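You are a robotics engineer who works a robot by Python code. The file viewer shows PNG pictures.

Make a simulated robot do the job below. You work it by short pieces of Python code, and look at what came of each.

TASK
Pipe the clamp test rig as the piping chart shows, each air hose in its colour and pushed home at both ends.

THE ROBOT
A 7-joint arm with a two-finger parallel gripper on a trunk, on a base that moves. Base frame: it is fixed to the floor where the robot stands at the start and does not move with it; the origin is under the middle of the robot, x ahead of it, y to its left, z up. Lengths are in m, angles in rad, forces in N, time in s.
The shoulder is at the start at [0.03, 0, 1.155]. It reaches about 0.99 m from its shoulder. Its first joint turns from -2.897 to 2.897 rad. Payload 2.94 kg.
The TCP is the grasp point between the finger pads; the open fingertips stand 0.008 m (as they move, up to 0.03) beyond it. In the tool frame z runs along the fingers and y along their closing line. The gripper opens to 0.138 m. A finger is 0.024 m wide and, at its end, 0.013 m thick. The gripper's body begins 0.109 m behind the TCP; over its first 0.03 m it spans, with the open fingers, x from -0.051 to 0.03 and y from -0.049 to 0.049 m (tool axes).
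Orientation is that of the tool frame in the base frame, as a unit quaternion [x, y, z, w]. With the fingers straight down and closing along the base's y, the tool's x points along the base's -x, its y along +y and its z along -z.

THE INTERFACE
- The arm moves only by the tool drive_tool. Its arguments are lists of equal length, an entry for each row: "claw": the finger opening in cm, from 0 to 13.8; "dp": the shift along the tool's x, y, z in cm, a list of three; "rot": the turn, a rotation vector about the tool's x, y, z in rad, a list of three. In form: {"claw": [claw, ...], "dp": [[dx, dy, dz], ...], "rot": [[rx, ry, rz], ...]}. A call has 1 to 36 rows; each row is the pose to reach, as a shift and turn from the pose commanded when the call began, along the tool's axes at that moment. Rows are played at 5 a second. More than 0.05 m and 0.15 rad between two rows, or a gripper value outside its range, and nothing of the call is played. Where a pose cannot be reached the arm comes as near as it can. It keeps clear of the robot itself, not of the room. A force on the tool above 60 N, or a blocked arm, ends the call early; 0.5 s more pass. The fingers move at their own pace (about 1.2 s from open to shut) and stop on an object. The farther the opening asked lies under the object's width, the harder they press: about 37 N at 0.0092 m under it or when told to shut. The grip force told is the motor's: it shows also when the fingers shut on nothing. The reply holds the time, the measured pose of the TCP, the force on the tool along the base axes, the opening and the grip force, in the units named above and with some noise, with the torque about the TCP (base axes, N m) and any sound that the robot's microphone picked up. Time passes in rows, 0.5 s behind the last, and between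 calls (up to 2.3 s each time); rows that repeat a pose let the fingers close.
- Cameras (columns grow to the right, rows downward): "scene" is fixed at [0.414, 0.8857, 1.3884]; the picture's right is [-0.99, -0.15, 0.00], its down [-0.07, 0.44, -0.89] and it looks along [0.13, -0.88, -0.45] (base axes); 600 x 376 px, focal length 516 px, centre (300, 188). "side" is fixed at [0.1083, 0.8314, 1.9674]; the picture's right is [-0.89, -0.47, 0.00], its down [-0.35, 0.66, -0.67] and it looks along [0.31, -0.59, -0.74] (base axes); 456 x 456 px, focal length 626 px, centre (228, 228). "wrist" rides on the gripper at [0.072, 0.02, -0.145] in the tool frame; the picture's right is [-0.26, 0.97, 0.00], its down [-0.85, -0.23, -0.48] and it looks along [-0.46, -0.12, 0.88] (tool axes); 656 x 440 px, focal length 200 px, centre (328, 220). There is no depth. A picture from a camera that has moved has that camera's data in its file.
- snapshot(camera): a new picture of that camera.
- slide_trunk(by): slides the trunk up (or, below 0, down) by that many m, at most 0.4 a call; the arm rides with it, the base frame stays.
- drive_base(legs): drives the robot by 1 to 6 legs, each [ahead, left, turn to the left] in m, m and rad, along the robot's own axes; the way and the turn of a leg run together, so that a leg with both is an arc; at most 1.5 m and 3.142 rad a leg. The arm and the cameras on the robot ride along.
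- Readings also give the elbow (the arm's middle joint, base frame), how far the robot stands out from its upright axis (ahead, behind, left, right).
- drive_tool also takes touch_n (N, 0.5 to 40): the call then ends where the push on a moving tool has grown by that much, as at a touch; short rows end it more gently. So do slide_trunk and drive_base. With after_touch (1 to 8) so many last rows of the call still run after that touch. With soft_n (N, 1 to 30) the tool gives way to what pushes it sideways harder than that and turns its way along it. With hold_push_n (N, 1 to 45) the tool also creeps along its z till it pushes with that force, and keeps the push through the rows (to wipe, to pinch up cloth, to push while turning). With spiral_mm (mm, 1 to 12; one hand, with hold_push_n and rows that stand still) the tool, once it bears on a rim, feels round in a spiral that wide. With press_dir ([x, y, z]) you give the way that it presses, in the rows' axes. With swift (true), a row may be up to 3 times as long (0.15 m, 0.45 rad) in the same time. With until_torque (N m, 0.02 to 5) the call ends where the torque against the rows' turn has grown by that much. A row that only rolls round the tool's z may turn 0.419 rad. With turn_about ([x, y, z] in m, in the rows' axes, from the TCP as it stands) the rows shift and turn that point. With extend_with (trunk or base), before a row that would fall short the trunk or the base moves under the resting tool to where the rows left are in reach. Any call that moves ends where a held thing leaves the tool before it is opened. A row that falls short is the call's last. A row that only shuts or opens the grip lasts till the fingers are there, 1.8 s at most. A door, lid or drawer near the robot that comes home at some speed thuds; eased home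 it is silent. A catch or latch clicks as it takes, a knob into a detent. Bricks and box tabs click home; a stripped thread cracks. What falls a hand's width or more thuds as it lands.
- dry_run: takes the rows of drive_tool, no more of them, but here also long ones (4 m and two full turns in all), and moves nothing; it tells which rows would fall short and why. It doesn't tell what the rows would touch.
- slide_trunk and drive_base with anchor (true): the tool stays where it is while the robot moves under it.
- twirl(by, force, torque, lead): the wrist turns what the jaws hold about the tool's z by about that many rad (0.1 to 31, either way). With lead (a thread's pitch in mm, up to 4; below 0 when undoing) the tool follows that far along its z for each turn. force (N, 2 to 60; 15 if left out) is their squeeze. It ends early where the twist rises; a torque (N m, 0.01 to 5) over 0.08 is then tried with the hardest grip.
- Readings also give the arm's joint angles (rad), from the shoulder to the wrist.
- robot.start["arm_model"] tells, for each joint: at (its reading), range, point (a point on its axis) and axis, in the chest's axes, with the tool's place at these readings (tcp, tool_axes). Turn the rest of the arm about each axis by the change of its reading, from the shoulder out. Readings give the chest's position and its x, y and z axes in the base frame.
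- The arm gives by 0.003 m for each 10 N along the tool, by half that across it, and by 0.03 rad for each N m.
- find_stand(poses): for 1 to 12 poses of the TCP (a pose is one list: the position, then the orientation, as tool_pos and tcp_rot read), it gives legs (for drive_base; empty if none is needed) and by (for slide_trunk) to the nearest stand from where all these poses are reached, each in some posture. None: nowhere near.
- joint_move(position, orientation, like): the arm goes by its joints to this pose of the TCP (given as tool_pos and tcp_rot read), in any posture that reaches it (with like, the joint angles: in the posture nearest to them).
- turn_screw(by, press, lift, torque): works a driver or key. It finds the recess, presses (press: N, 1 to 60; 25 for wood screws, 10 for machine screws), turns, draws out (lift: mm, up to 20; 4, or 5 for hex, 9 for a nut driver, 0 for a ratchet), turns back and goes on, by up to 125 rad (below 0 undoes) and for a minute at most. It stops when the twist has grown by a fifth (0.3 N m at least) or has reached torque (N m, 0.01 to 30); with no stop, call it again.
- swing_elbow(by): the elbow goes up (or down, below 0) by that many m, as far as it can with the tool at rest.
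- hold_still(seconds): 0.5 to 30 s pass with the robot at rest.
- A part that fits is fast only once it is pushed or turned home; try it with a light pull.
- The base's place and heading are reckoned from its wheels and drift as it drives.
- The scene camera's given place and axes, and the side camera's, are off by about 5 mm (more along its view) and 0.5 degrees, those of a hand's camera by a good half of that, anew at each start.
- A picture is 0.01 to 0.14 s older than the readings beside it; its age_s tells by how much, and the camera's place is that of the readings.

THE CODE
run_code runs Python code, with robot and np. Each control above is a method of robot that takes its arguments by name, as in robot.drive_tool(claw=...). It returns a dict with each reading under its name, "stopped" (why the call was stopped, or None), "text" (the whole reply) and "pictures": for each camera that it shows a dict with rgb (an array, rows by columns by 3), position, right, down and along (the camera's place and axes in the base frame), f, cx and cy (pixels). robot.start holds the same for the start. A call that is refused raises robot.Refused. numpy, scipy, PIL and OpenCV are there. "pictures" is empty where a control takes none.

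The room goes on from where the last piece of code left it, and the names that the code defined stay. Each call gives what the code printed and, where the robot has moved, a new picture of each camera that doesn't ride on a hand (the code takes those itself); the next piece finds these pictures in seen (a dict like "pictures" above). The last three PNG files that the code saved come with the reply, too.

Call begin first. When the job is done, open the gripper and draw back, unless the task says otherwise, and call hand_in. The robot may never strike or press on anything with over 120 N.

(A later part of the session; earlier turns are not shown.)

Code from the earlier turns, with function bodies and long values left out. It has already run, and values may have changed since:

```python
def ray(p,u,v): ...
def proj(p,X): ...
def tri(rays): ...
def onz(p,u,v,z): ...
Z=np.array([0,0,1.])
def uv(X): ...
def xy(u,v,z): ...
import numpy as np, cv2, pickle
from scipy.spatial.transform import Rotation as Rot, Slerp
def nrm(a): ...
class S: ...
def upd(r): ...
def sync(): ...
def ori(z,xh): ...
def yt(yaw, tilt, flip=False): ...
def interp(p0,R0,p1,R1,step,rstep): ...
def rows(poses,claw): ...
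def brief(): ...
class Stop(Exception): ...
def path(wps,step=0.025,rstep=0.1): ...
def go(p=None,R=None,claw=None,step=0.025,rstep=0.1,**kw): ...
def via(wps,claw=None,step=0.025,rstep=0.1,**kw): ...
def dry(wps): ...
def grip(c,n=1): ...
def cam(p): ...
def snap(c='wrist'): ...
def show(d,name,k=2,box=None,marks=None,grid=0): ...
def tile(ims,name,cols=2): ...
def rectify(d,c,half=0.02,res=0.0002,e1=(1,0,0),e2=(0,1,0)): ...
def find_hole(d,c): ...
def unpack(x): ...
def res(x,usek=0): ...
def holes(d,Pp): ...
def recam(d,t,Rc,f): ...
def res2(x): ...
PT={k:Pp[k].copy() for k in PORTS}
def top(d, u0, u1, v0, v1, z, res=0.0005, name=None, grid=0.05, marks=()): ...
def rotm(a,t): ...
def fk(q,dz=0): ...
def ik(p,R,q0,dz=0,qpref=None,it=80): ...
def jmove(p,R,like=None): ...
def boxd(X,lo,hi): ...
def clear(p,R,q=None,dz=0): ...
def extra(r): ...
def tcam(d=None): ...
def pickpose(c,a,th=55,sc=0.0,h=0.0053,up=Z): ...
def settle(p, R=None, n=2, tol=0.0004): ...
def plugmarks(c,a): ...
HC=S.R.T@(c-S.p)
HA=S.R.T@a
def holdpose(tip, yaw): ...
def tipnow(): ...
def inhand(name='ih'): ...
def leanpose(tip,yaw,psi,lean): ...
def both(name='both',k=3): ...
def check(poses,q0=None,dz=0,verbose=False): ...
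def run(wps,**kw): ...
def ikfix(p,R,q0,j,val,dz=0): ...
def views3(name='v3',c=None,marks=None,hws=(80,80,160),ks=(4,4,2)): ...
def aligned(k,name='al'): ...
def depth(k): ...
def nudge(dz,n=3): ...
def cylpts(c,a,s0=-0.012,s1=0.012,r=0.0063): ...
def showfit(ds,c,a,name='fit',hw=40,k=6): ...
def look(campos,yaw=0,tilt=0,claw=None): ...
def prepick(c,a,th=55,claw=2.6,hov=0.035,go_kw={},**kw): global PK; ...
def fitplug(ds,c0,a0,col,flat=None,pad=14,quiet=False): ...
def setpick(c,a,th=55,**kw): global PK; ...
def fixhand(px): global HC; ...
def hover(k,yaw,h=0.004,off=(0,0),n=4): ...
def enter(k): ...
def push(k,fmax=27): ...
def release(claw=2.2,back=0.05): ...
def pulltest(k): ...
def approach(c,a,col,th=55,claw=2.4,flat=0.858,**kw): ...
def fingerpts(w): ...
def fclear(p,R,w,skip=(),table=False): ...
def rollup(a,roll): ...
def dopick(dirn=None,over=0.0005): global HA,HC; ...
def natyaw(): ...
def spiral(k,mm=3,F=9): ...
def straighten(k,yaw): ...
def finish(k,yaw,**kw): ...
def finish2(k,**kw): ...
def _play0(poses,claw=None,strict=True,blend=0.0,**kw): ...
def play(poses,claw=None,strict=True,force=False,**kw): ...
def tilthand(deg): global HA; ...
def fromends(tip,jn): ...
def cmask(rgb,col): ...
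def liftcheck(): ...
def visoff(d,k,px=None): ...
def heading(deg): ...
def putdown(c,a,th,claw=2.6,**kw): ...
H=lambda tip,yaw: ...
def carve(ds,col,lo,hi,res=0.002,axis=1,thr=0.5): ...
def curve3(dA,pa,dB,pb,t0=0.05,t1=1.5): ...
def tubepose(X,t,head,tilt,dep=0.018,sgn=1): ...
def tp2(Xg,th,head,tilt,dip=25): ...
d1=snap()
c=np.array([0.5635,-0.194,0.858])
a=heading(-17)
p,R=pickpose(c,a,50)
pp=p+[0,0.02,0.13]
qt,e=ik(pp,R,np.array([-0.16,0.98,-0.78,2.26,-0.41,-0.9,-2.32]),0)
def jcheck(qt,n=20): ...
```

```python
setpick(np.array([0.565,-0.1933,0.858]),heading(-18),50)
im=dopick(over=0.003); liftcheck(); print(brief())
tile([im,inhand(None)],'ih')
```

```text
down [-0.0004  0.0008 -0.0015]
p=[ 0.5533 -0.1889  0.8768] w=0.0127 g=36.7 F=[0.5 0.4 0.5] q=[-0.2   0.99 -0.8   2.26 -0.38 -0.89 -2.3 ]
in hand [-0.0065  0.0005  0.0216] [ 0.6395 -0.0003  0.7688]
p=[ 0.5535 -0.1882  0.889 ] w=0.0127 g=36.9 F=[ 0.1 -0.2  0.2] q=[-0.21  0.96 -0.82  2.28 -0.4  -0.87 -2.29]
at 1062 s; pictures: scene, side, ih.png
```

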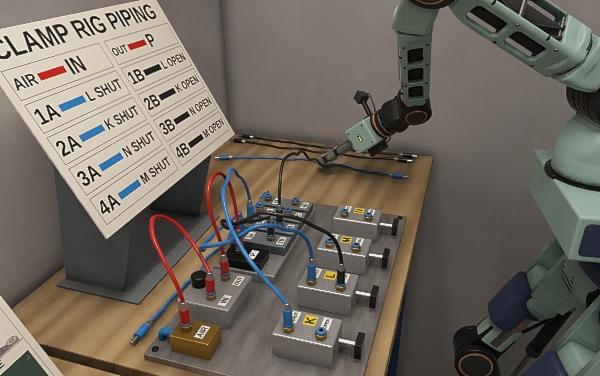

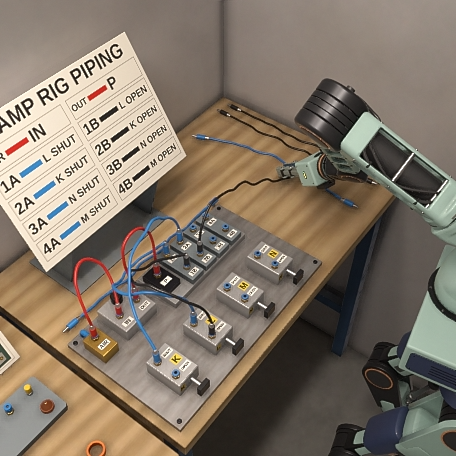

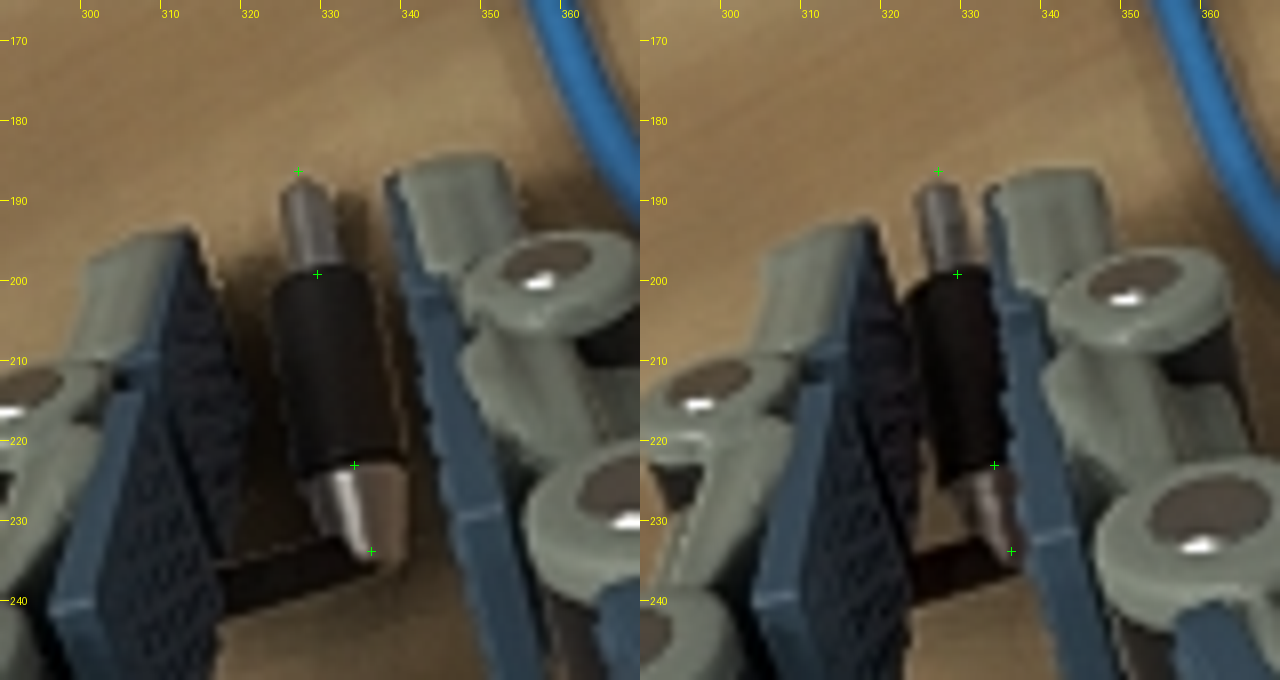

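```python
fixhand((327.3,187.7))
w1=[((0.55,-0.17,0.97),yt(162,-45)),((0.56,-0.15,1.04),yt(160,-15)),((0.55,-0.12,1.10),yt(130,0)),((0.53,-0.08,1.14),yt(80,0)),((0.51,-0.02,1.17),yt(30,0)),((0.51,0.10,1.20),yt(0,5))]
for i in range(1,len(w1)+1): check(path(w1[:i]),verbose=True)
for yaw in (-15,-30,-45):
    pe,Re=holdpose(PT['KO']+[0,0,0.004],yaw);print(yaw,fclear(pe,Re,0.022,skip=('KO',)))
    w2=[((0.52,0.28,1.22),yt(yaw*0.5,12)),((0.50,0.42,1.17),yt(yaw,22)),holdpose(np.array([0.43,0.445,1.03]),yaw),holdpose(PT['KO']+[0,0,0.03],yaw),(pe,Re)]
    check(path(w1+w2),verbose=True)
```

```text
HC [-0.0075  0.0003  0.0211]
chk {} err 0.0 minJ6 -0.79 minJ2 0.61 lim 0.27 elbow v 0.07 q [-0.27  0.61 -0.87  2.29 -0.72 -0.52 -2.18]
chk {} err 0.0 minJ6 -0.85 minJ2 0.39 lim 0.27 elbow v -0.0 q [-0.29  0.6  -0.98  1.76 -2.46 -0.85 -0.44]
chk {} err 0.0 minJ6 -1.38 minJ2 0.39 lim 0.27 elbow v -0.0 q [-0.29  0.72 -1.11  1.44 -2.5  -1.38  0.19]
chk {} err 0.0 minJ6 -1.5 minJ2 0.39 lim 0.27 elbow v -0.0 q [-0.49  0.74 -1.36  1.48 -2.42 -1.5   1.05]
chk {} err 0.0 minJ6 -1.64 minJ2 0.39 lim 0.27 elbow v -0.0 q [-0.7   0.83 -1.61  1.52 -2.31 -1.64  1.92]
chk {} err 0.0 minJ6 -1.72 minJ2 0.39 lim 0.27 elbow v -0.0 q [-0.96  0.93 -1.8   1.5  -2.17 -1.72  2.62]
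-15 (0.0288, 10, 0.9293)
chk {'rig': 0.053} err 0.2149 minJ6 -2.0 minJ2 0.39 lim 0.0 elbow v -0.0 q [-1.78  2.02 -2.04  1.75 -1.56 -1.5   3.  ]
-30 (0.0246, 'KS', 0.9293)
chk {'rig': 0.053} err 0.3057 minJ6 -2.01 minJ2 0.39 lim 0.0 elbow v -0.0 q [-1.61  2.06 -2.23  1.54 -1.57 -1.73  3.  ]
-45 (0.0187, 'KS', 0.9293)
chk {'rig': 0.053} err 0.394 minJ6 -2.01 minJ2 0.39 lim 0.0 elbow v -0.0 q [-1.45  2.03 -2.35  1.3  -1.56 -1.91  3.  ]
at 1062 s; pictures: none, as the robot has not moved
```

```python
run([((0.55,-0.16,0.98),yt(160,-45))])
pp,Rr=np.array([0.56,-0.12,1.08]),yt(130,0)
qt,e=ik(pp,Rr,np.array([0.0,0.5,-0.5,1.6,0.3,1.1,-2.2]),0);print(np.round(qt,2),e)
jcheck(qt)
w1=[((0.53,-0.08,1.14),yt(80,0)),((0.51,-0.02,1.17),yt(30,0)),((0.51,0.10,1.20),yt(0,5))]
import copy
def path_from(p0,R0,wps):
    sp,sR=S.cp,S.cR;S.cp,S.cR=p0,R0
    try: return path(wps)
    finally: S.cp,S.cR=sp,sR
check(path_from(pp,Rr,w1),q0=qt,verbose=True)
for yaw in (-15,-30,-45):
    pe,Re=holdpose(PT['KO']+[0,0,0.004],yaw)
    w2=[((0.52,0.28,1.22),yt(yaw*0.5,12)),((0.50,0.42,1.17),yt(yaw,22)),holdpose(np.array([0.43,0.445,1.03]),yaw),holdpose(PT['KO']+[0,0,0.03],yaw),(pe,Re)]
    check(path_from(pp,Rr,w1+w2),q0=qt,verbose=True)
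```

```text
chk {} err 0.0 minJ6 -0.78 minJ2 0.57 lim 0.27 elbow v 0.08 q [-0.33  0.57 -0.88  2.29 -0.67 -0.45 -2.18]
p=[ 0.55   -0.1603  0.9816] w=0.0127 g=36.4 F=[-0.4 -1.4 -1.7] q=[-0.33  0.56 -0.89  2.3  -0.68 -0.45 -2.18] elbow [0.23 0.08 1.45]
[ 0.11  0.54 -0.41  1.43  0.22  1.21 -2.66] 5.174798127774918e-07
jcheck {} [ 0.549 -0.24   0.982] [ 0.57 -0.12  1.08]
chk {} err 0.0 minJ6 1.22 minJ2 0.31 lim 0.44 elbow v 0.01 q [-0.69  0.31 -0.82  1.5   0.23  1.34  0.02]
chk {'rig': 0.053} err 0.0 minJ6 0.63 minJ2 0.31 lim 0.44 elbow v 0.01 q [-1.69  0.93 -0.93  1.75  0.02  0.63  1.45]
chk {'rig': 0.053} err 0.0 minJ6 0.91 minJ2 0.31 lim 0.44 elbow v 0.01 q [-1.62  1.03 -0.93  1.53  0.09  0.91  1.61]
chk {'rig': 0.053} err 0.0 minJ6 1.18 minJ2 0.31 lim 0.39 elbow v 0.01 q [-1.51  1.13 -0.94  1.3   0.17  1.18  1.76]
at 1063 s; pictures: scene, side
```

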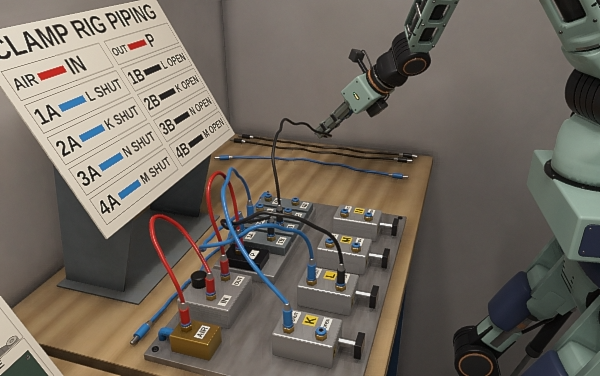

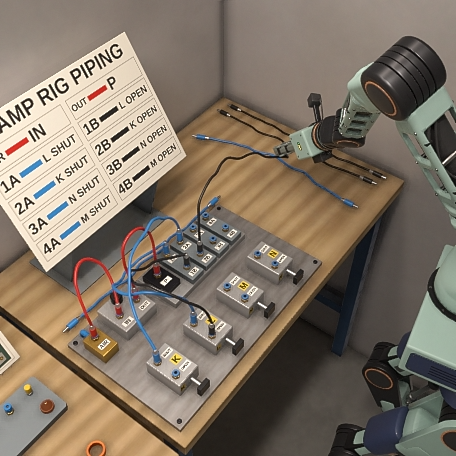

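```python
run([((0.56,-0.10,1.03),yt(160,-42))])
pp,Rr=np.array([0.56,-0.08,1.10]),yt(130,0)
qt,e=ik(pp,Rr,np.array([0.1,0.5,-0.3,1.5,0.2,1.2,-2.6]),0);print(np.round(qt,2),e)
if jcheck(qt)>0.03:
    jmove(pp,Rr,qt);print(brief())
    run([((0.54,-0.06,1.14),yt(80,0)),((0.51,-0.02,1.18),yt(30,0))],step=0.015,rstep=0.08)
    both('b1',2);inhand('ih')
```

```text
chk {} err 0.0 minJ6 -0.37 minJ2 0.35 lim 0.28 elbow v 0.07 q [-0.43  0.35 -0.79  2.24 -0.76 -0.1  -2.09]
p=[ 0.5576 -0.1014  1.0298] w=0.0127 g=37.2 F=[ 0.4 -0.3 -0.7] q=[-0.44  0.35 -0.81  2.25 -0.76 -0.11 -2.09] elbow [0.16 0.07 1.48]
[ 0.09  0.5  -0.33  1.43  0.16  1.24 -2.54] 7.799619985064431e-06
jcheck {} [ 0.557 -0.169  1.03 ] [ 0.574 -0.08   1.1  ]
p=[ 0.56   -0.0795  1.0996] w=0.0127 g=36.2 F=[-1.  -0.6 -1. ] q=[ 0.12  0.49 -0.29  1.44  0.14  1.23 -2.53]
chk {} err 0.0 minJ6 1.25 minJ2 0.32 lim 0.57 elbow v 0.01 q [-0.26  0.32 -0.61  1.49  0.19  1.38 -0.72]
p=[ 0.5078 -0.0188  1.1803] w=0.0127 g=36.4 F=[-0.9  0.3 -0.5] q=[-0.25  0.32 -0.6   1.5   0.18  1.38 -0.72] elbow [0.17 0.04 1.48]
at 1073 s; pictures: scene, side, b1.png, ih.png
```

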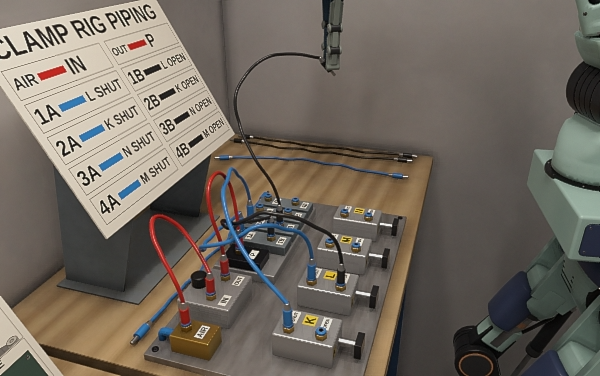

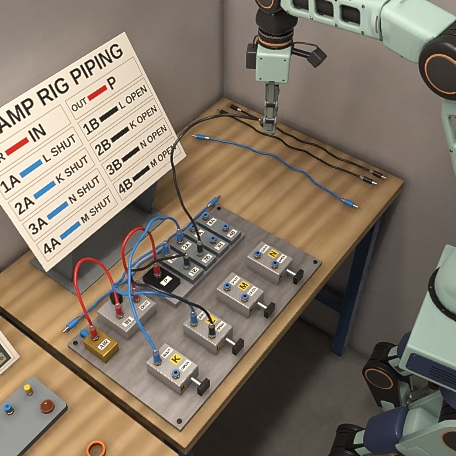

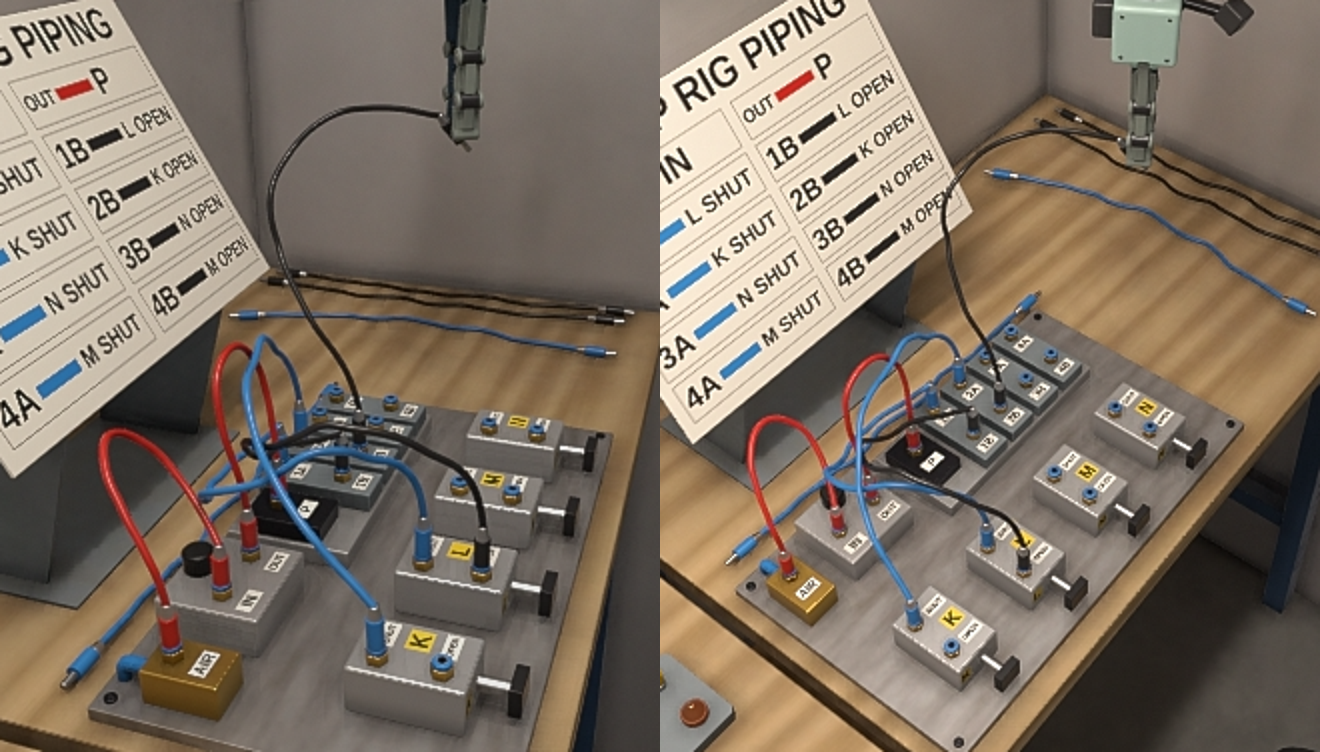

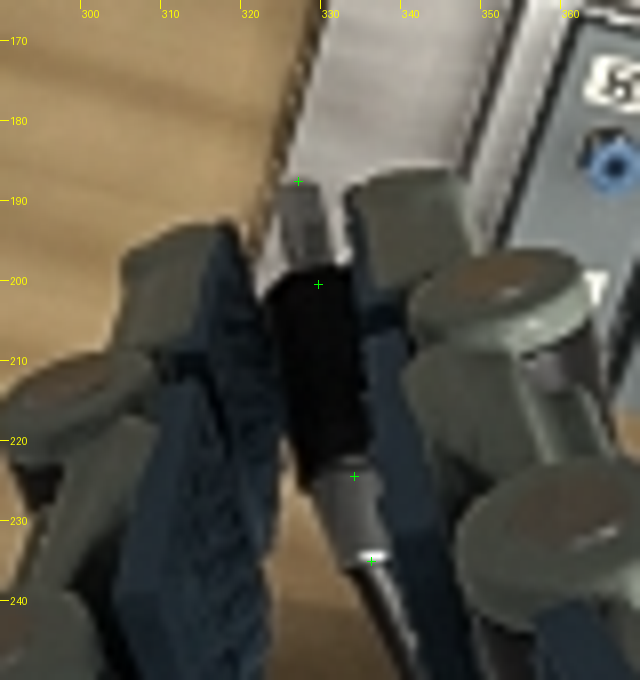

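```python
yaw=-30
w=[((0.48,0.10,1.23),yt(10,5)),((0.49,0.28,1.23),yt(-10,12)),((0.48,0.42,1.17),yt(yaw,22)),holdpose(np.array([0.42,0.44,1.03]),yaw),holdpose(PT['KO']+[0,0,0.03],yaw)]
run(w,step=0.018,rstep=0.08)
hover('KO',yaw);d=aligned('KO');e=visoff(d,'KO');both('b1',2)
```

```text
chk {} err 0.0 minJ6 0.96 minJ2 0.17 lim 0.62 elbow v 0.04 q [-1.46  0.86 -0.65  1.53 -0.26  0.96  1.83]
p=[0.3852 0.4409 0.9837] w=0.0127 g=36.7 F=[-0.3 -0.6  0.5] q=[-1.47  0.87 -0.67  1.51 -0.23  0.97  1.8 ] elbow [0.03 0.3  1.36]
hover tip-port [0.5 0.2 3.1] mm axis [ 0.4 -0.1] F=[ 0.5 -0.4  0.5]
hole contrast 47.8
vis offset mm [-1.4 -1.6]
at 1085 s; pictures: scene, side, al.png, b1.png
```

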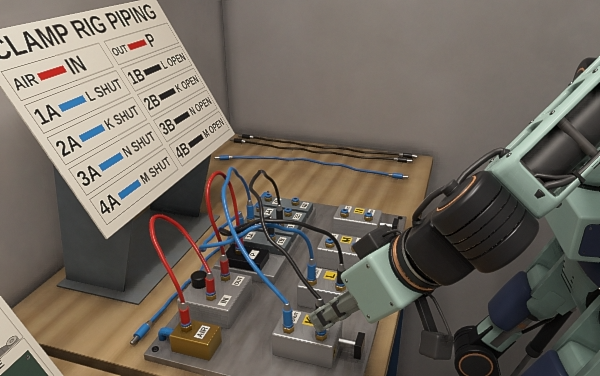

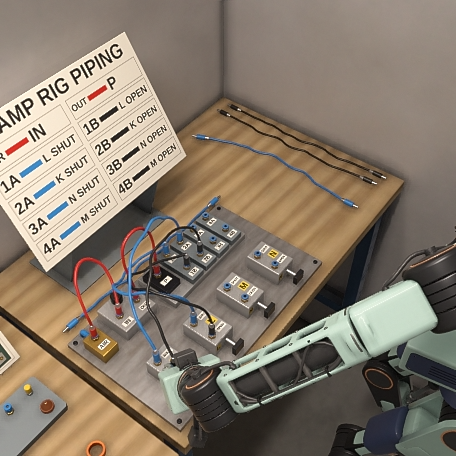

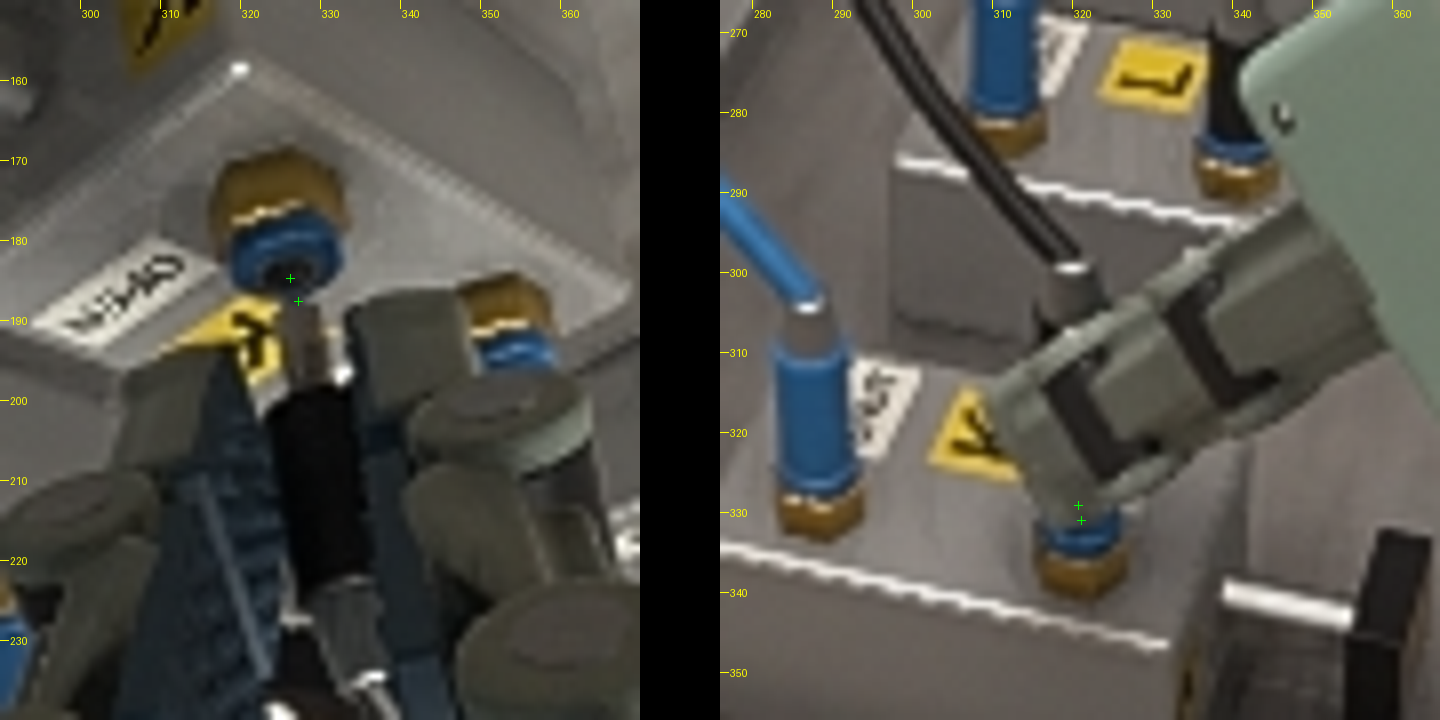

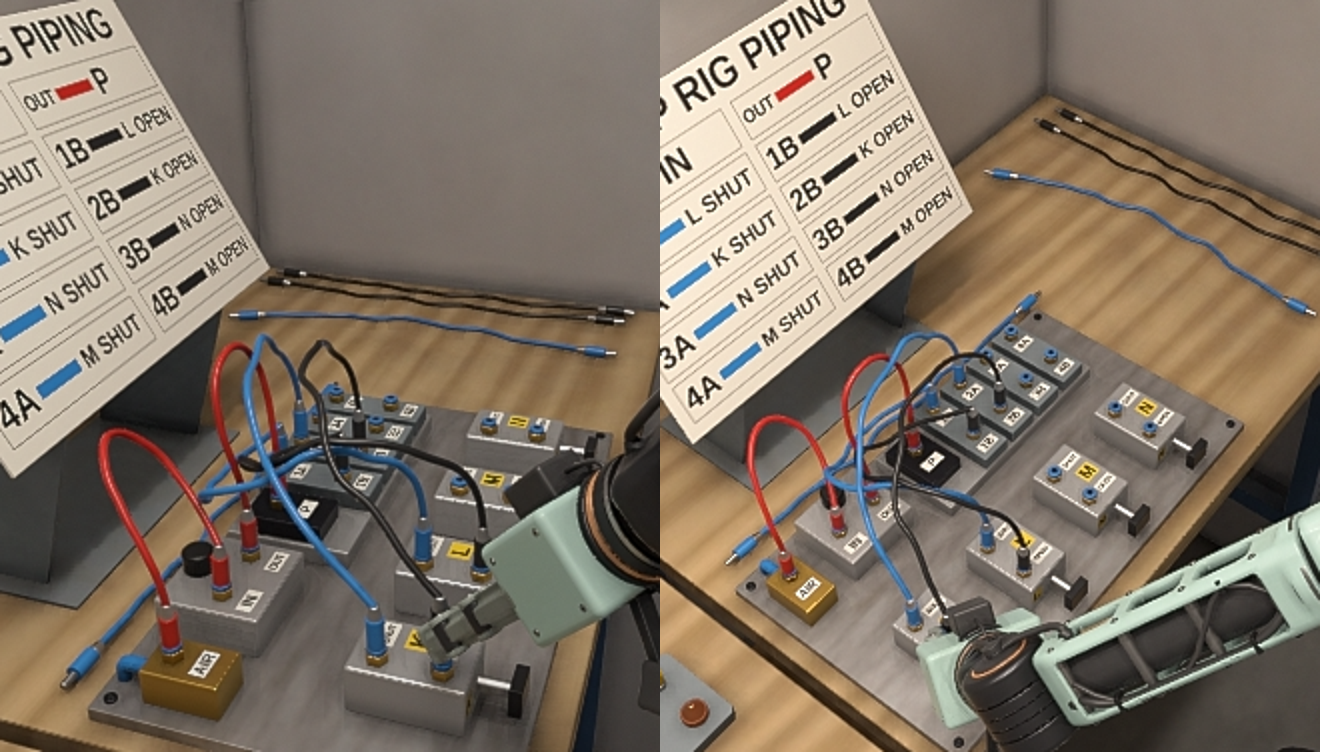

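```python
hover('KO',yaw,off=(-0.0008,-0.0004))
ok=finish('KO',yaw); print(ok,brief())
d=snap();show(d,'lk',3,(200,80,460,300))
```

```text
hover tip-port [ 0.  -0.5  5.6] mm axis [0.3 0. ] F=[ 0.2  0.  -0.1]
enter tip-port [-0.3 -2.4 -1.4] mm axis [0.3 0. ] F=[-0.8  0.2  0.4]
ON RIM
spiral tip-port [-0.2  1.2 -8.7] mm axis [ 1.6 -0.5] F=[-2.1 -0.1  0. ] the tool went since the first touch: [-0.0003, 0.0035, -0.0084] | stopped in row 3: it sank and bears again, or is held from two sides; the commanded pose is now the measured one stopped in row 3: it sank and bears again, or is held from two sides; the commanded pose is now the measured one
straight tip-port [-0.7  1.7 -8.2] mm axis [-0.1  0.2] F=[-1.7 -1.3 -0.8]
   tip-port [-0.5  2.1 -9.7] mm axis [ 0.7 -0.3] F=[-2.5 -2.2 16. ] 
   tip-port [ -0.3   1.7 -13.3] mm axis [ 0.5 -0.1] F=[-3.2 -2.5 12.1] heard: snap
bottom tip-port [ -1.5   1.6 -15.9] mm axis [ 0.7 -0. ] F=[-4.1 -1.5 17.8] SNAP
pull [-2.63, -1.6, -5.14] moved 0.2 
reseat tip-port [ -1.4   1.6 -15.7] mm axis [ 0.7 -0.1] F=[-4.7 -2.7 17.6] 
KO done
True p=[0.3565 0.4546 0.9732] w=0.0217 g=0.0 F=[0.7 0.3 0.1] q=[-1.52  0.89 -0.67  1.51 -0.22  0.99  1.85]
at 1110 s; pictures: scene, side, lk.png
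```

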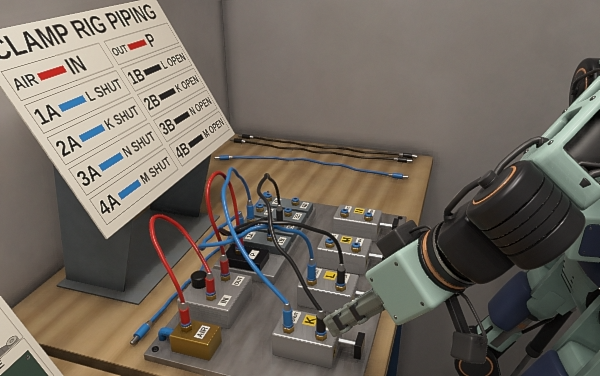

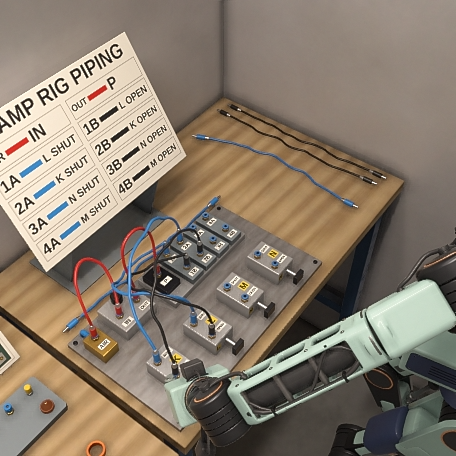

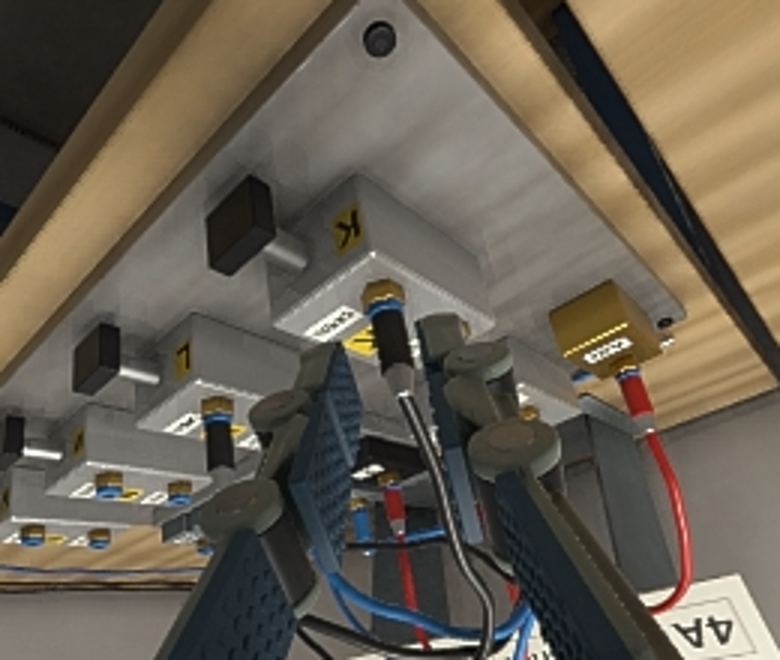

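```python
c=np.array([0.380,-0.2095,0.858]);a=heading(180)
p,R=pickpose(c,a,55)
run([((0.33,0.47,1.06),yt(-30,35)),((0.42,0.40,1.20),yt(-20,15)),((0.50,0.10,1.20),yt(0,0)),((0.48,-0.12,1.12),yt(0,-10)),((0.45,-0.21,1.03),yt(0,-20)),(p+[0,0,0.07],R)])
def hoverpic(c,a,th=55,claw=2.4,**kw):
    d=prepick(c,a,th,claw,**kw);m=plugmarks(c,a)
    tile([show(d,None,4,(230,130,430,300),proj(d,m),grid=10),top(d,c[0]-0.05,c[0]+0.05,c[1]-0.06,c[1]+0.06,c[2],0.00015,grid=0.01,marks=m)],'pre');return d
d=hoverpic(c,a);c2,a2=fitplug([d],c,a,'blue',flat=0.858,pad=5)
```

```text
chk {} err 0.0 minJ6 1.04 minJ2 0.27 lim 0.22 elbow v -0.02 q [ 0.17  1.17 -0.65  1.18  0.12  1.78 -0.62]
p=[ 0.3942 -0.2081  0.9462] w=0.0217 g=0.1 F=[-0.3  0.4 -0.2] q=[ 0.18  1.17 -0.63  1.18  0.11  1.78 -0.61] elbow [ 0.37 -0.02  1.27]
p=[ 0.3952 -0.2098  0.9115] w=0.0237 g=0.0 F=[0.5 0.4 0.5] q=[ 0.19  1.23 -0.61  1.16  0.13  1.74 -0.58]
fit c [ 0.3854 -0.2091  0.858 ] a [-1.     -0.0052  0.    ] head -179.7 dip -0.0 score [0.75]
at 1123 s; pictures: scene, side, pre.png
```

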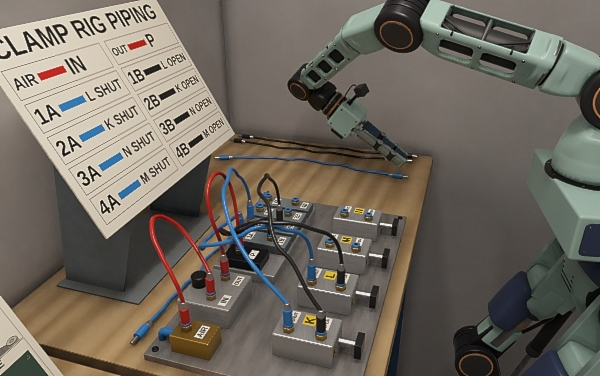

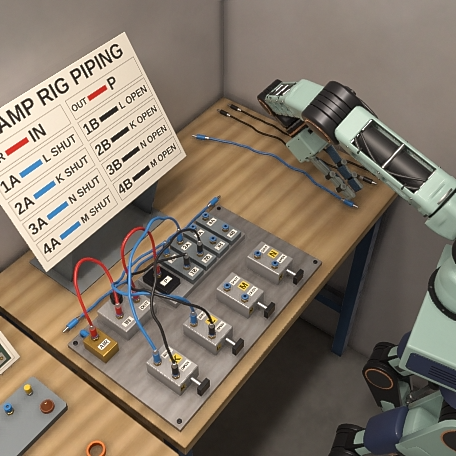

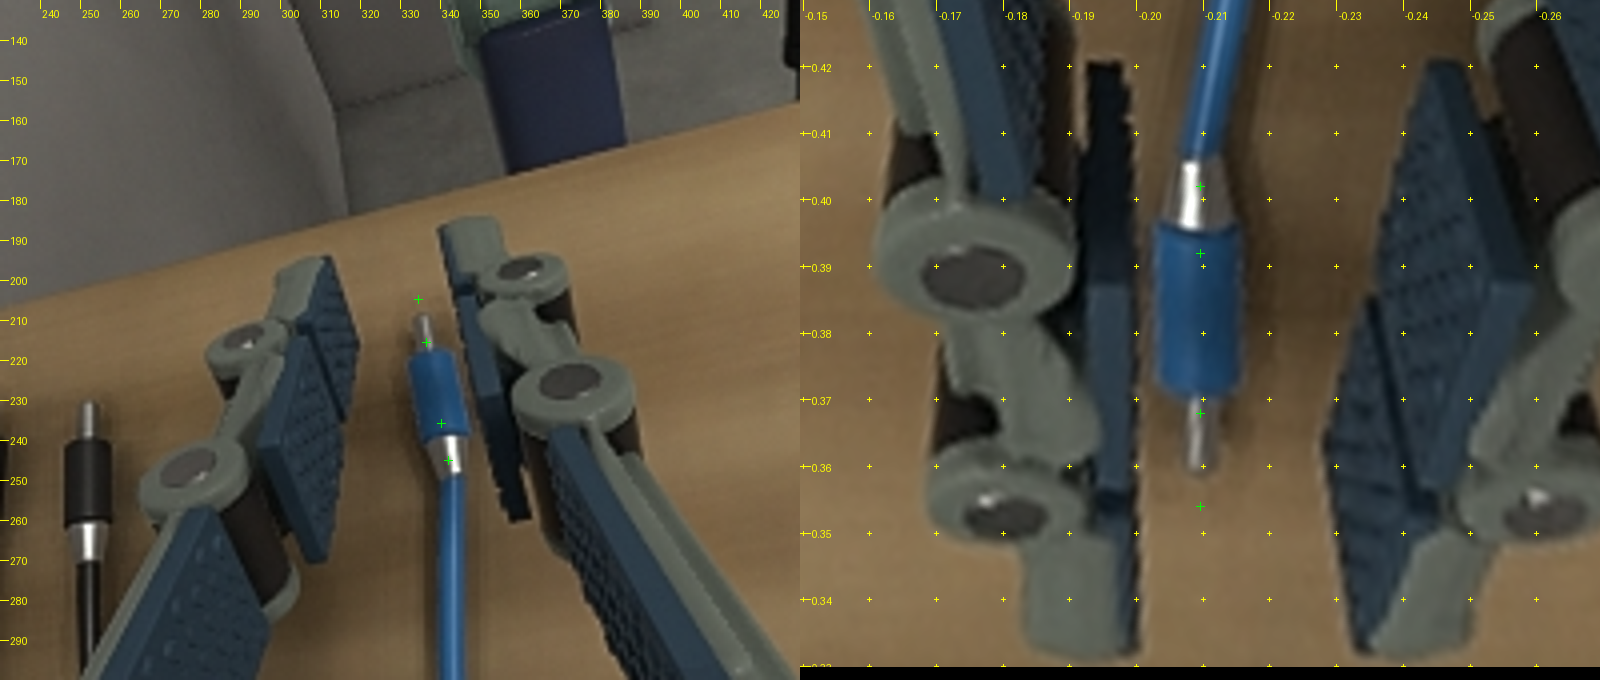

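```python
setpick(np.array([0.384,-0.2091,0.858]),heading(180),55)
im=dopick(over=0.003); liftcheck(); print(brief())
im2=inhand(None)
run([((0.43,-0.21,1.02),yt(180,30,True)),((0.46,-0.21,1.17),yt(0,-15)),((0.46,-0.19,1.31),yt(0,-8))])
upd(robot.hold_still(seconds=1.5))
tile([im,im2,inhand(None)],'ih',3)
```

```text
down [ 0.0013 -0.0017 -0.0006]
p=[ 0.3993 -0.2108  0.8766] w=0.0127 g=37.3 F=[-0.4 -1.2  0.2] q=[ 0.21  1.3  -0.6   1.11  0.17  1.73 -0.58]
in hand [-0.0065  0.0015  0.0232] [0.5734 0.001  0.8193]
p=[ 0.3977 -0.2116  0.8874] w=0.0127 g=37.1 F=[0.4 0.1 0. ] q=[ 0.2   1.28 -0.61  1.12  0.16  1.74 -0.58]
chk {} err 0.0 minJ6 1.53 minJ2 0.47 lim 0.07 elbow v -0.02 q [ 0.14  0.47 -0.74  0.95  0.24  1.93 -0.61]
p=[ 0.4549 -0.1945  1.3117] w=0.0127 g=36.7 F=[-0.4 -1.1  0.6] q=[ 0.16  0.46 -0.73  0.96  0.22  1.93 -0.61] elbow [ 0.21 -0.01  1.46]
at 1137 s; pictures: scene, side, ih.png
```

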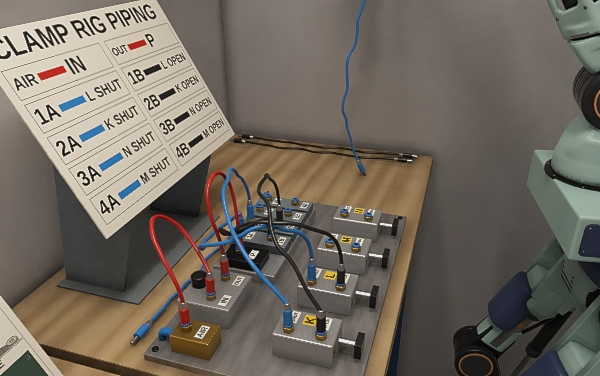

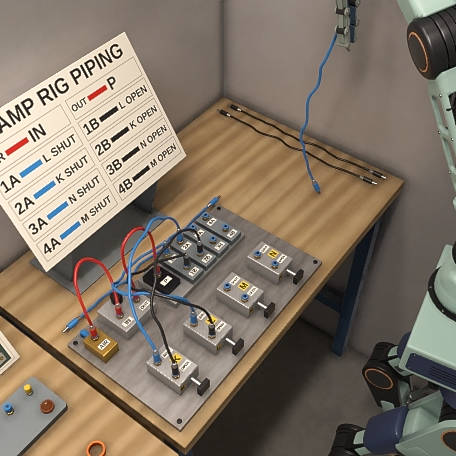

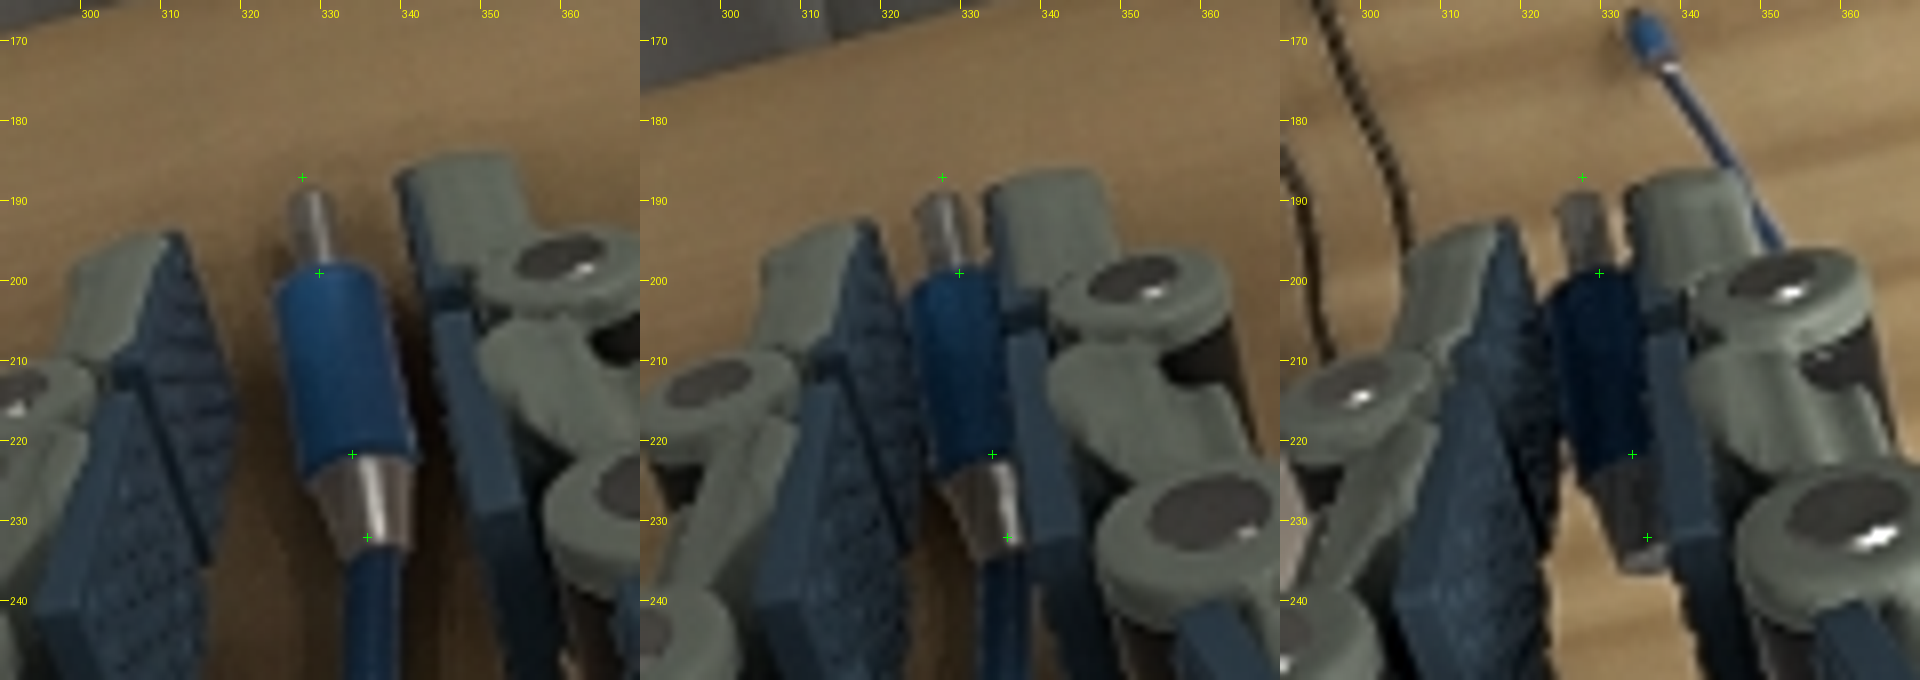

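```python
def lean(R,deg,head=0):
    return Rot.from_rotvec(np.cross(heading(head),Z)*np.deg2rad(deg)).as_matrix()@R
print(lean(yt(0,0),20)[:,2])
wps=[((0.46,-0.15,1.30),yt(50,-5)),((0.53,-0.15,1.23),yt(105,-5)),((0.66,-0.16,1.10),lean(yt(115,-10),5)),((0.77,-0.17,0.97),lean(yt(115,-18),18)),((0.82,-0.17,0.895),lean(yt(115,-22),25))]
for i in range(1,6): check(path(wps[:i]),verbose=True)
p_,R_=wps[-1];p_=np.array(p_);print(fclear(p_,R_,0.013,table=True),p_+R_@(HC+0.026*HA),p_+R_@HC,R_@HA)
```

```text
[ 0.342   0.     -0.9397]
chk {} err 0.0 minJ6 1.73 minJ2 0.29 lim 0.1 elbow v -0.01 q [ 0.05  0.29 -0.57  1.19  0.07  1.73 -1.3 ]
chk {} err 0.0 minJ6 1.5 minJ2 0.29 lim 0.1 elbow v -0.01 q [ 0.15  0.39 -0.4   1.23  0.08  1.5  -2.2 ]
chk {} err 0.0 minJ6 1.15 minJ2 0.29 lim 0.1 elbow v -0.01 q [ 0.18  0.7  -0.34  1.13  0.11  1.15 -2.3 ]
chk {} err 0.0 minJ6 0.61 minJ2 0.29 lim 0.1 elbow v -0.01 q [ 0.12  0.96 -0.37  1.12  0.12  0.61 -2.15]
chk {'table': 0.049} err 0.0 minJ6 0.37 minJ2 0.29 lim 0.1 elbow v -0.01 q [ 0.08  1.18 -0.45  1.02  0.13  0.37 -2.  ]
(0.1479, 0, 0.8617) [ 0.8451 -0.1924  0.8646] [ 0.8308 -0.1727  0.8736] [ 0.5514 -0.76   -0.344 ]
at 1137 s; pictures: none, as the robot has not moved
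```

```python
run(wps[:3],step=0.015,rstep=0.08)
s1=snap('side')
run(wps[3:],step=0.012,rstep=0.06)
go(S.cp-[0,0,0.012],step=0.002,touch_n=3,strict=False);print(brief())
_play0([(S.cp,S.cR)]*3,2.0);go(S.cp-S.cR[:,2]*0.06,step=0.012,force=True)
tile([show(s1,None,3,(160,70,420,260)),show(snap('side'),None,3,(160,70,420,260))],'lk')
```

```text
chk {} err 0.0 minJ6 1.15 minJ2 0.29 lim 0.1 elbow v -0.01 q [ 0.18  0.7  -0.34  1.13  0.11  1.15 -2.3 ]
p=[ 0.6595 -0.1603  1.1011] w=0.0127 g=36.3 F=[-0.2  0.1  0. ] q=[ 0.17  0.69 -0.35  1.13  0.13  1.15 -2.3 ] elbow [ 0.28 -0.01  1.41]
chk {'table': 0.049} err 0.0 minJ6 0.37 minJ2 0.72 lim 0.72 elbow v -0.01 q [ 0.07  1.18 -0.46  1.03  0.15  0.37 -2.01]
p=[ 0.8205 -0.1689  0.8942] w=0.0127 g=36.2 F=[-0.7  1.1 -1.2] q=[ 0.07  1.18 -0.46  1.03  0.15  0.37 -2.01] elbow [0.37 0.02 1.26]
p=[ 0.8196 -0.1703  0.8842] w=0.0127 g=36.6 F=[ 1.2 -0.3  1.2] q=[ 0.07  1.2  -0.45  1.03  0.15  0.35 -2.  ]
at 1156 s; pictures: scene, side, lk.png
```

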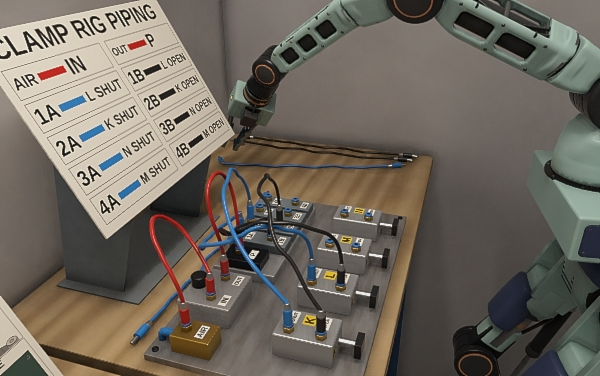

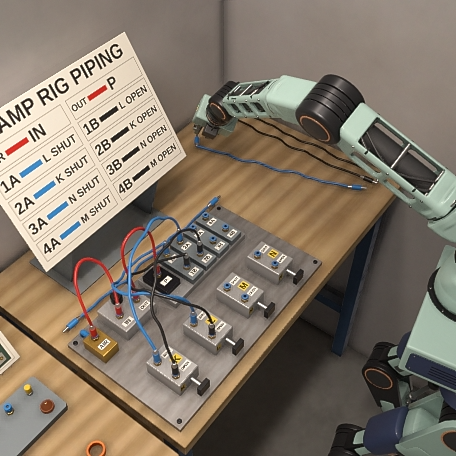

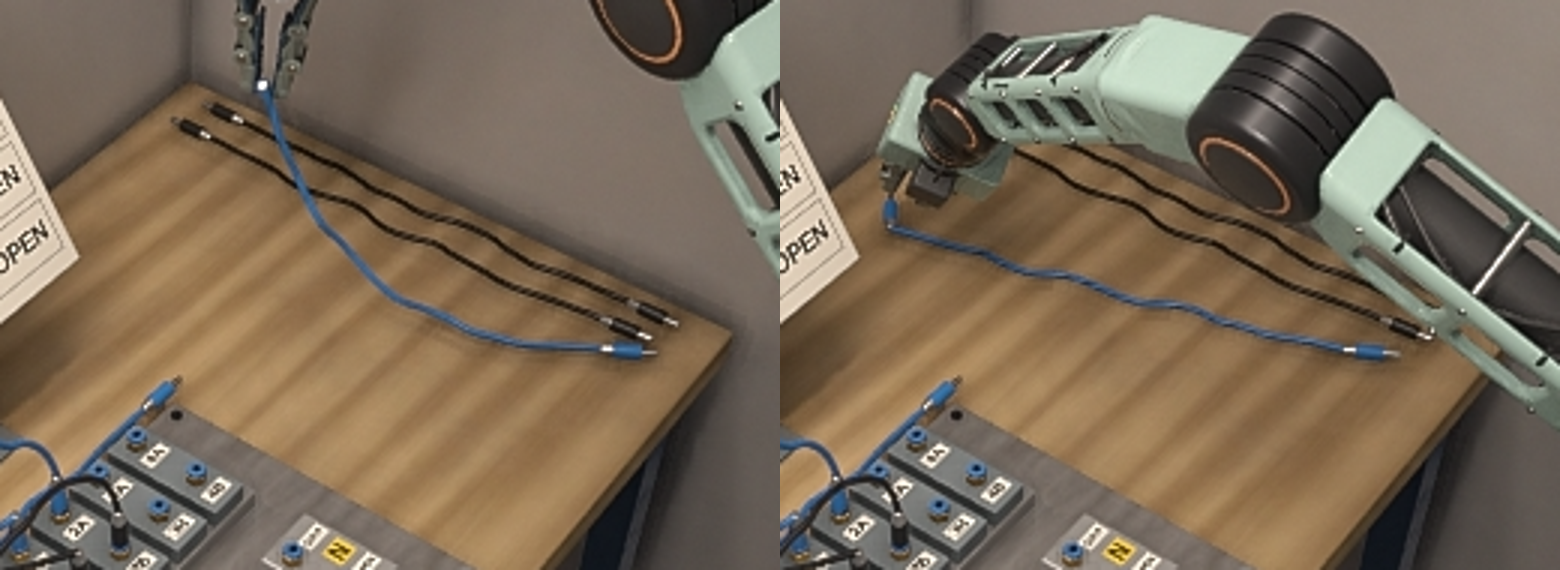

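```python
s=snap('side')
tip=onz(s,366.7,188,0.858);jn=onz(s,348,186.8,0.858);c,a=fromends(tip,jn);print(tip,jn,c,a)
p,R=pickpose(c,a,55)
run([((0.70,-0.17,1.02),lean(yt(90,-5),5)),((0.56,-0.2,1.04),yt(30,-10)),((0.46,-0.23,1.02),yt(20,-25)),(p+[0,0,0.07],R)])
d=hoverpic(c,a,55,2.2);c2,a2=fitplug([d],c,a,'blue',flat=0.858,pad=8)
```

```text
[ 0.3748 -0.2842  0.858 ] [ 0.4148 -0.2593  0.858 ] [ 0.3965 -0.2707  0.858 ] [-0.8494 -0.5278  0.    ]
chk {} err 0.0 minJ6 0.44 minJ2 0.79 lim 0.6 elbow v -0.03 q [-0.04  1.14 -0.77  1.39 -0.07  1.41 -0.96]
p=[ 0.4075 -0.2623  0.9484] w=0.0197 g=0.1 F=[ 0.1 -0.8  0.2] q=[-0.05  1.14 -0.8   1.39 -0.05  1.41 -0.97] elbow [0.36 0.05 1.28]
p=[ 0.4066 -0.2624  0.9113] w=0.0221 g=0.1 F=[-0.9  0.7 -0.5] q=[-0.03  1.2  -0.76  1.38 -0.03  1.37 -0.94]
fit c [ 0.3975 -0.2679  0.858 ] a [-0.8727 -0.4882  0.    ] head -150.8 dip -0.0 score [0.74]
at 1164 s; pictures: scene, side, pre.png
```

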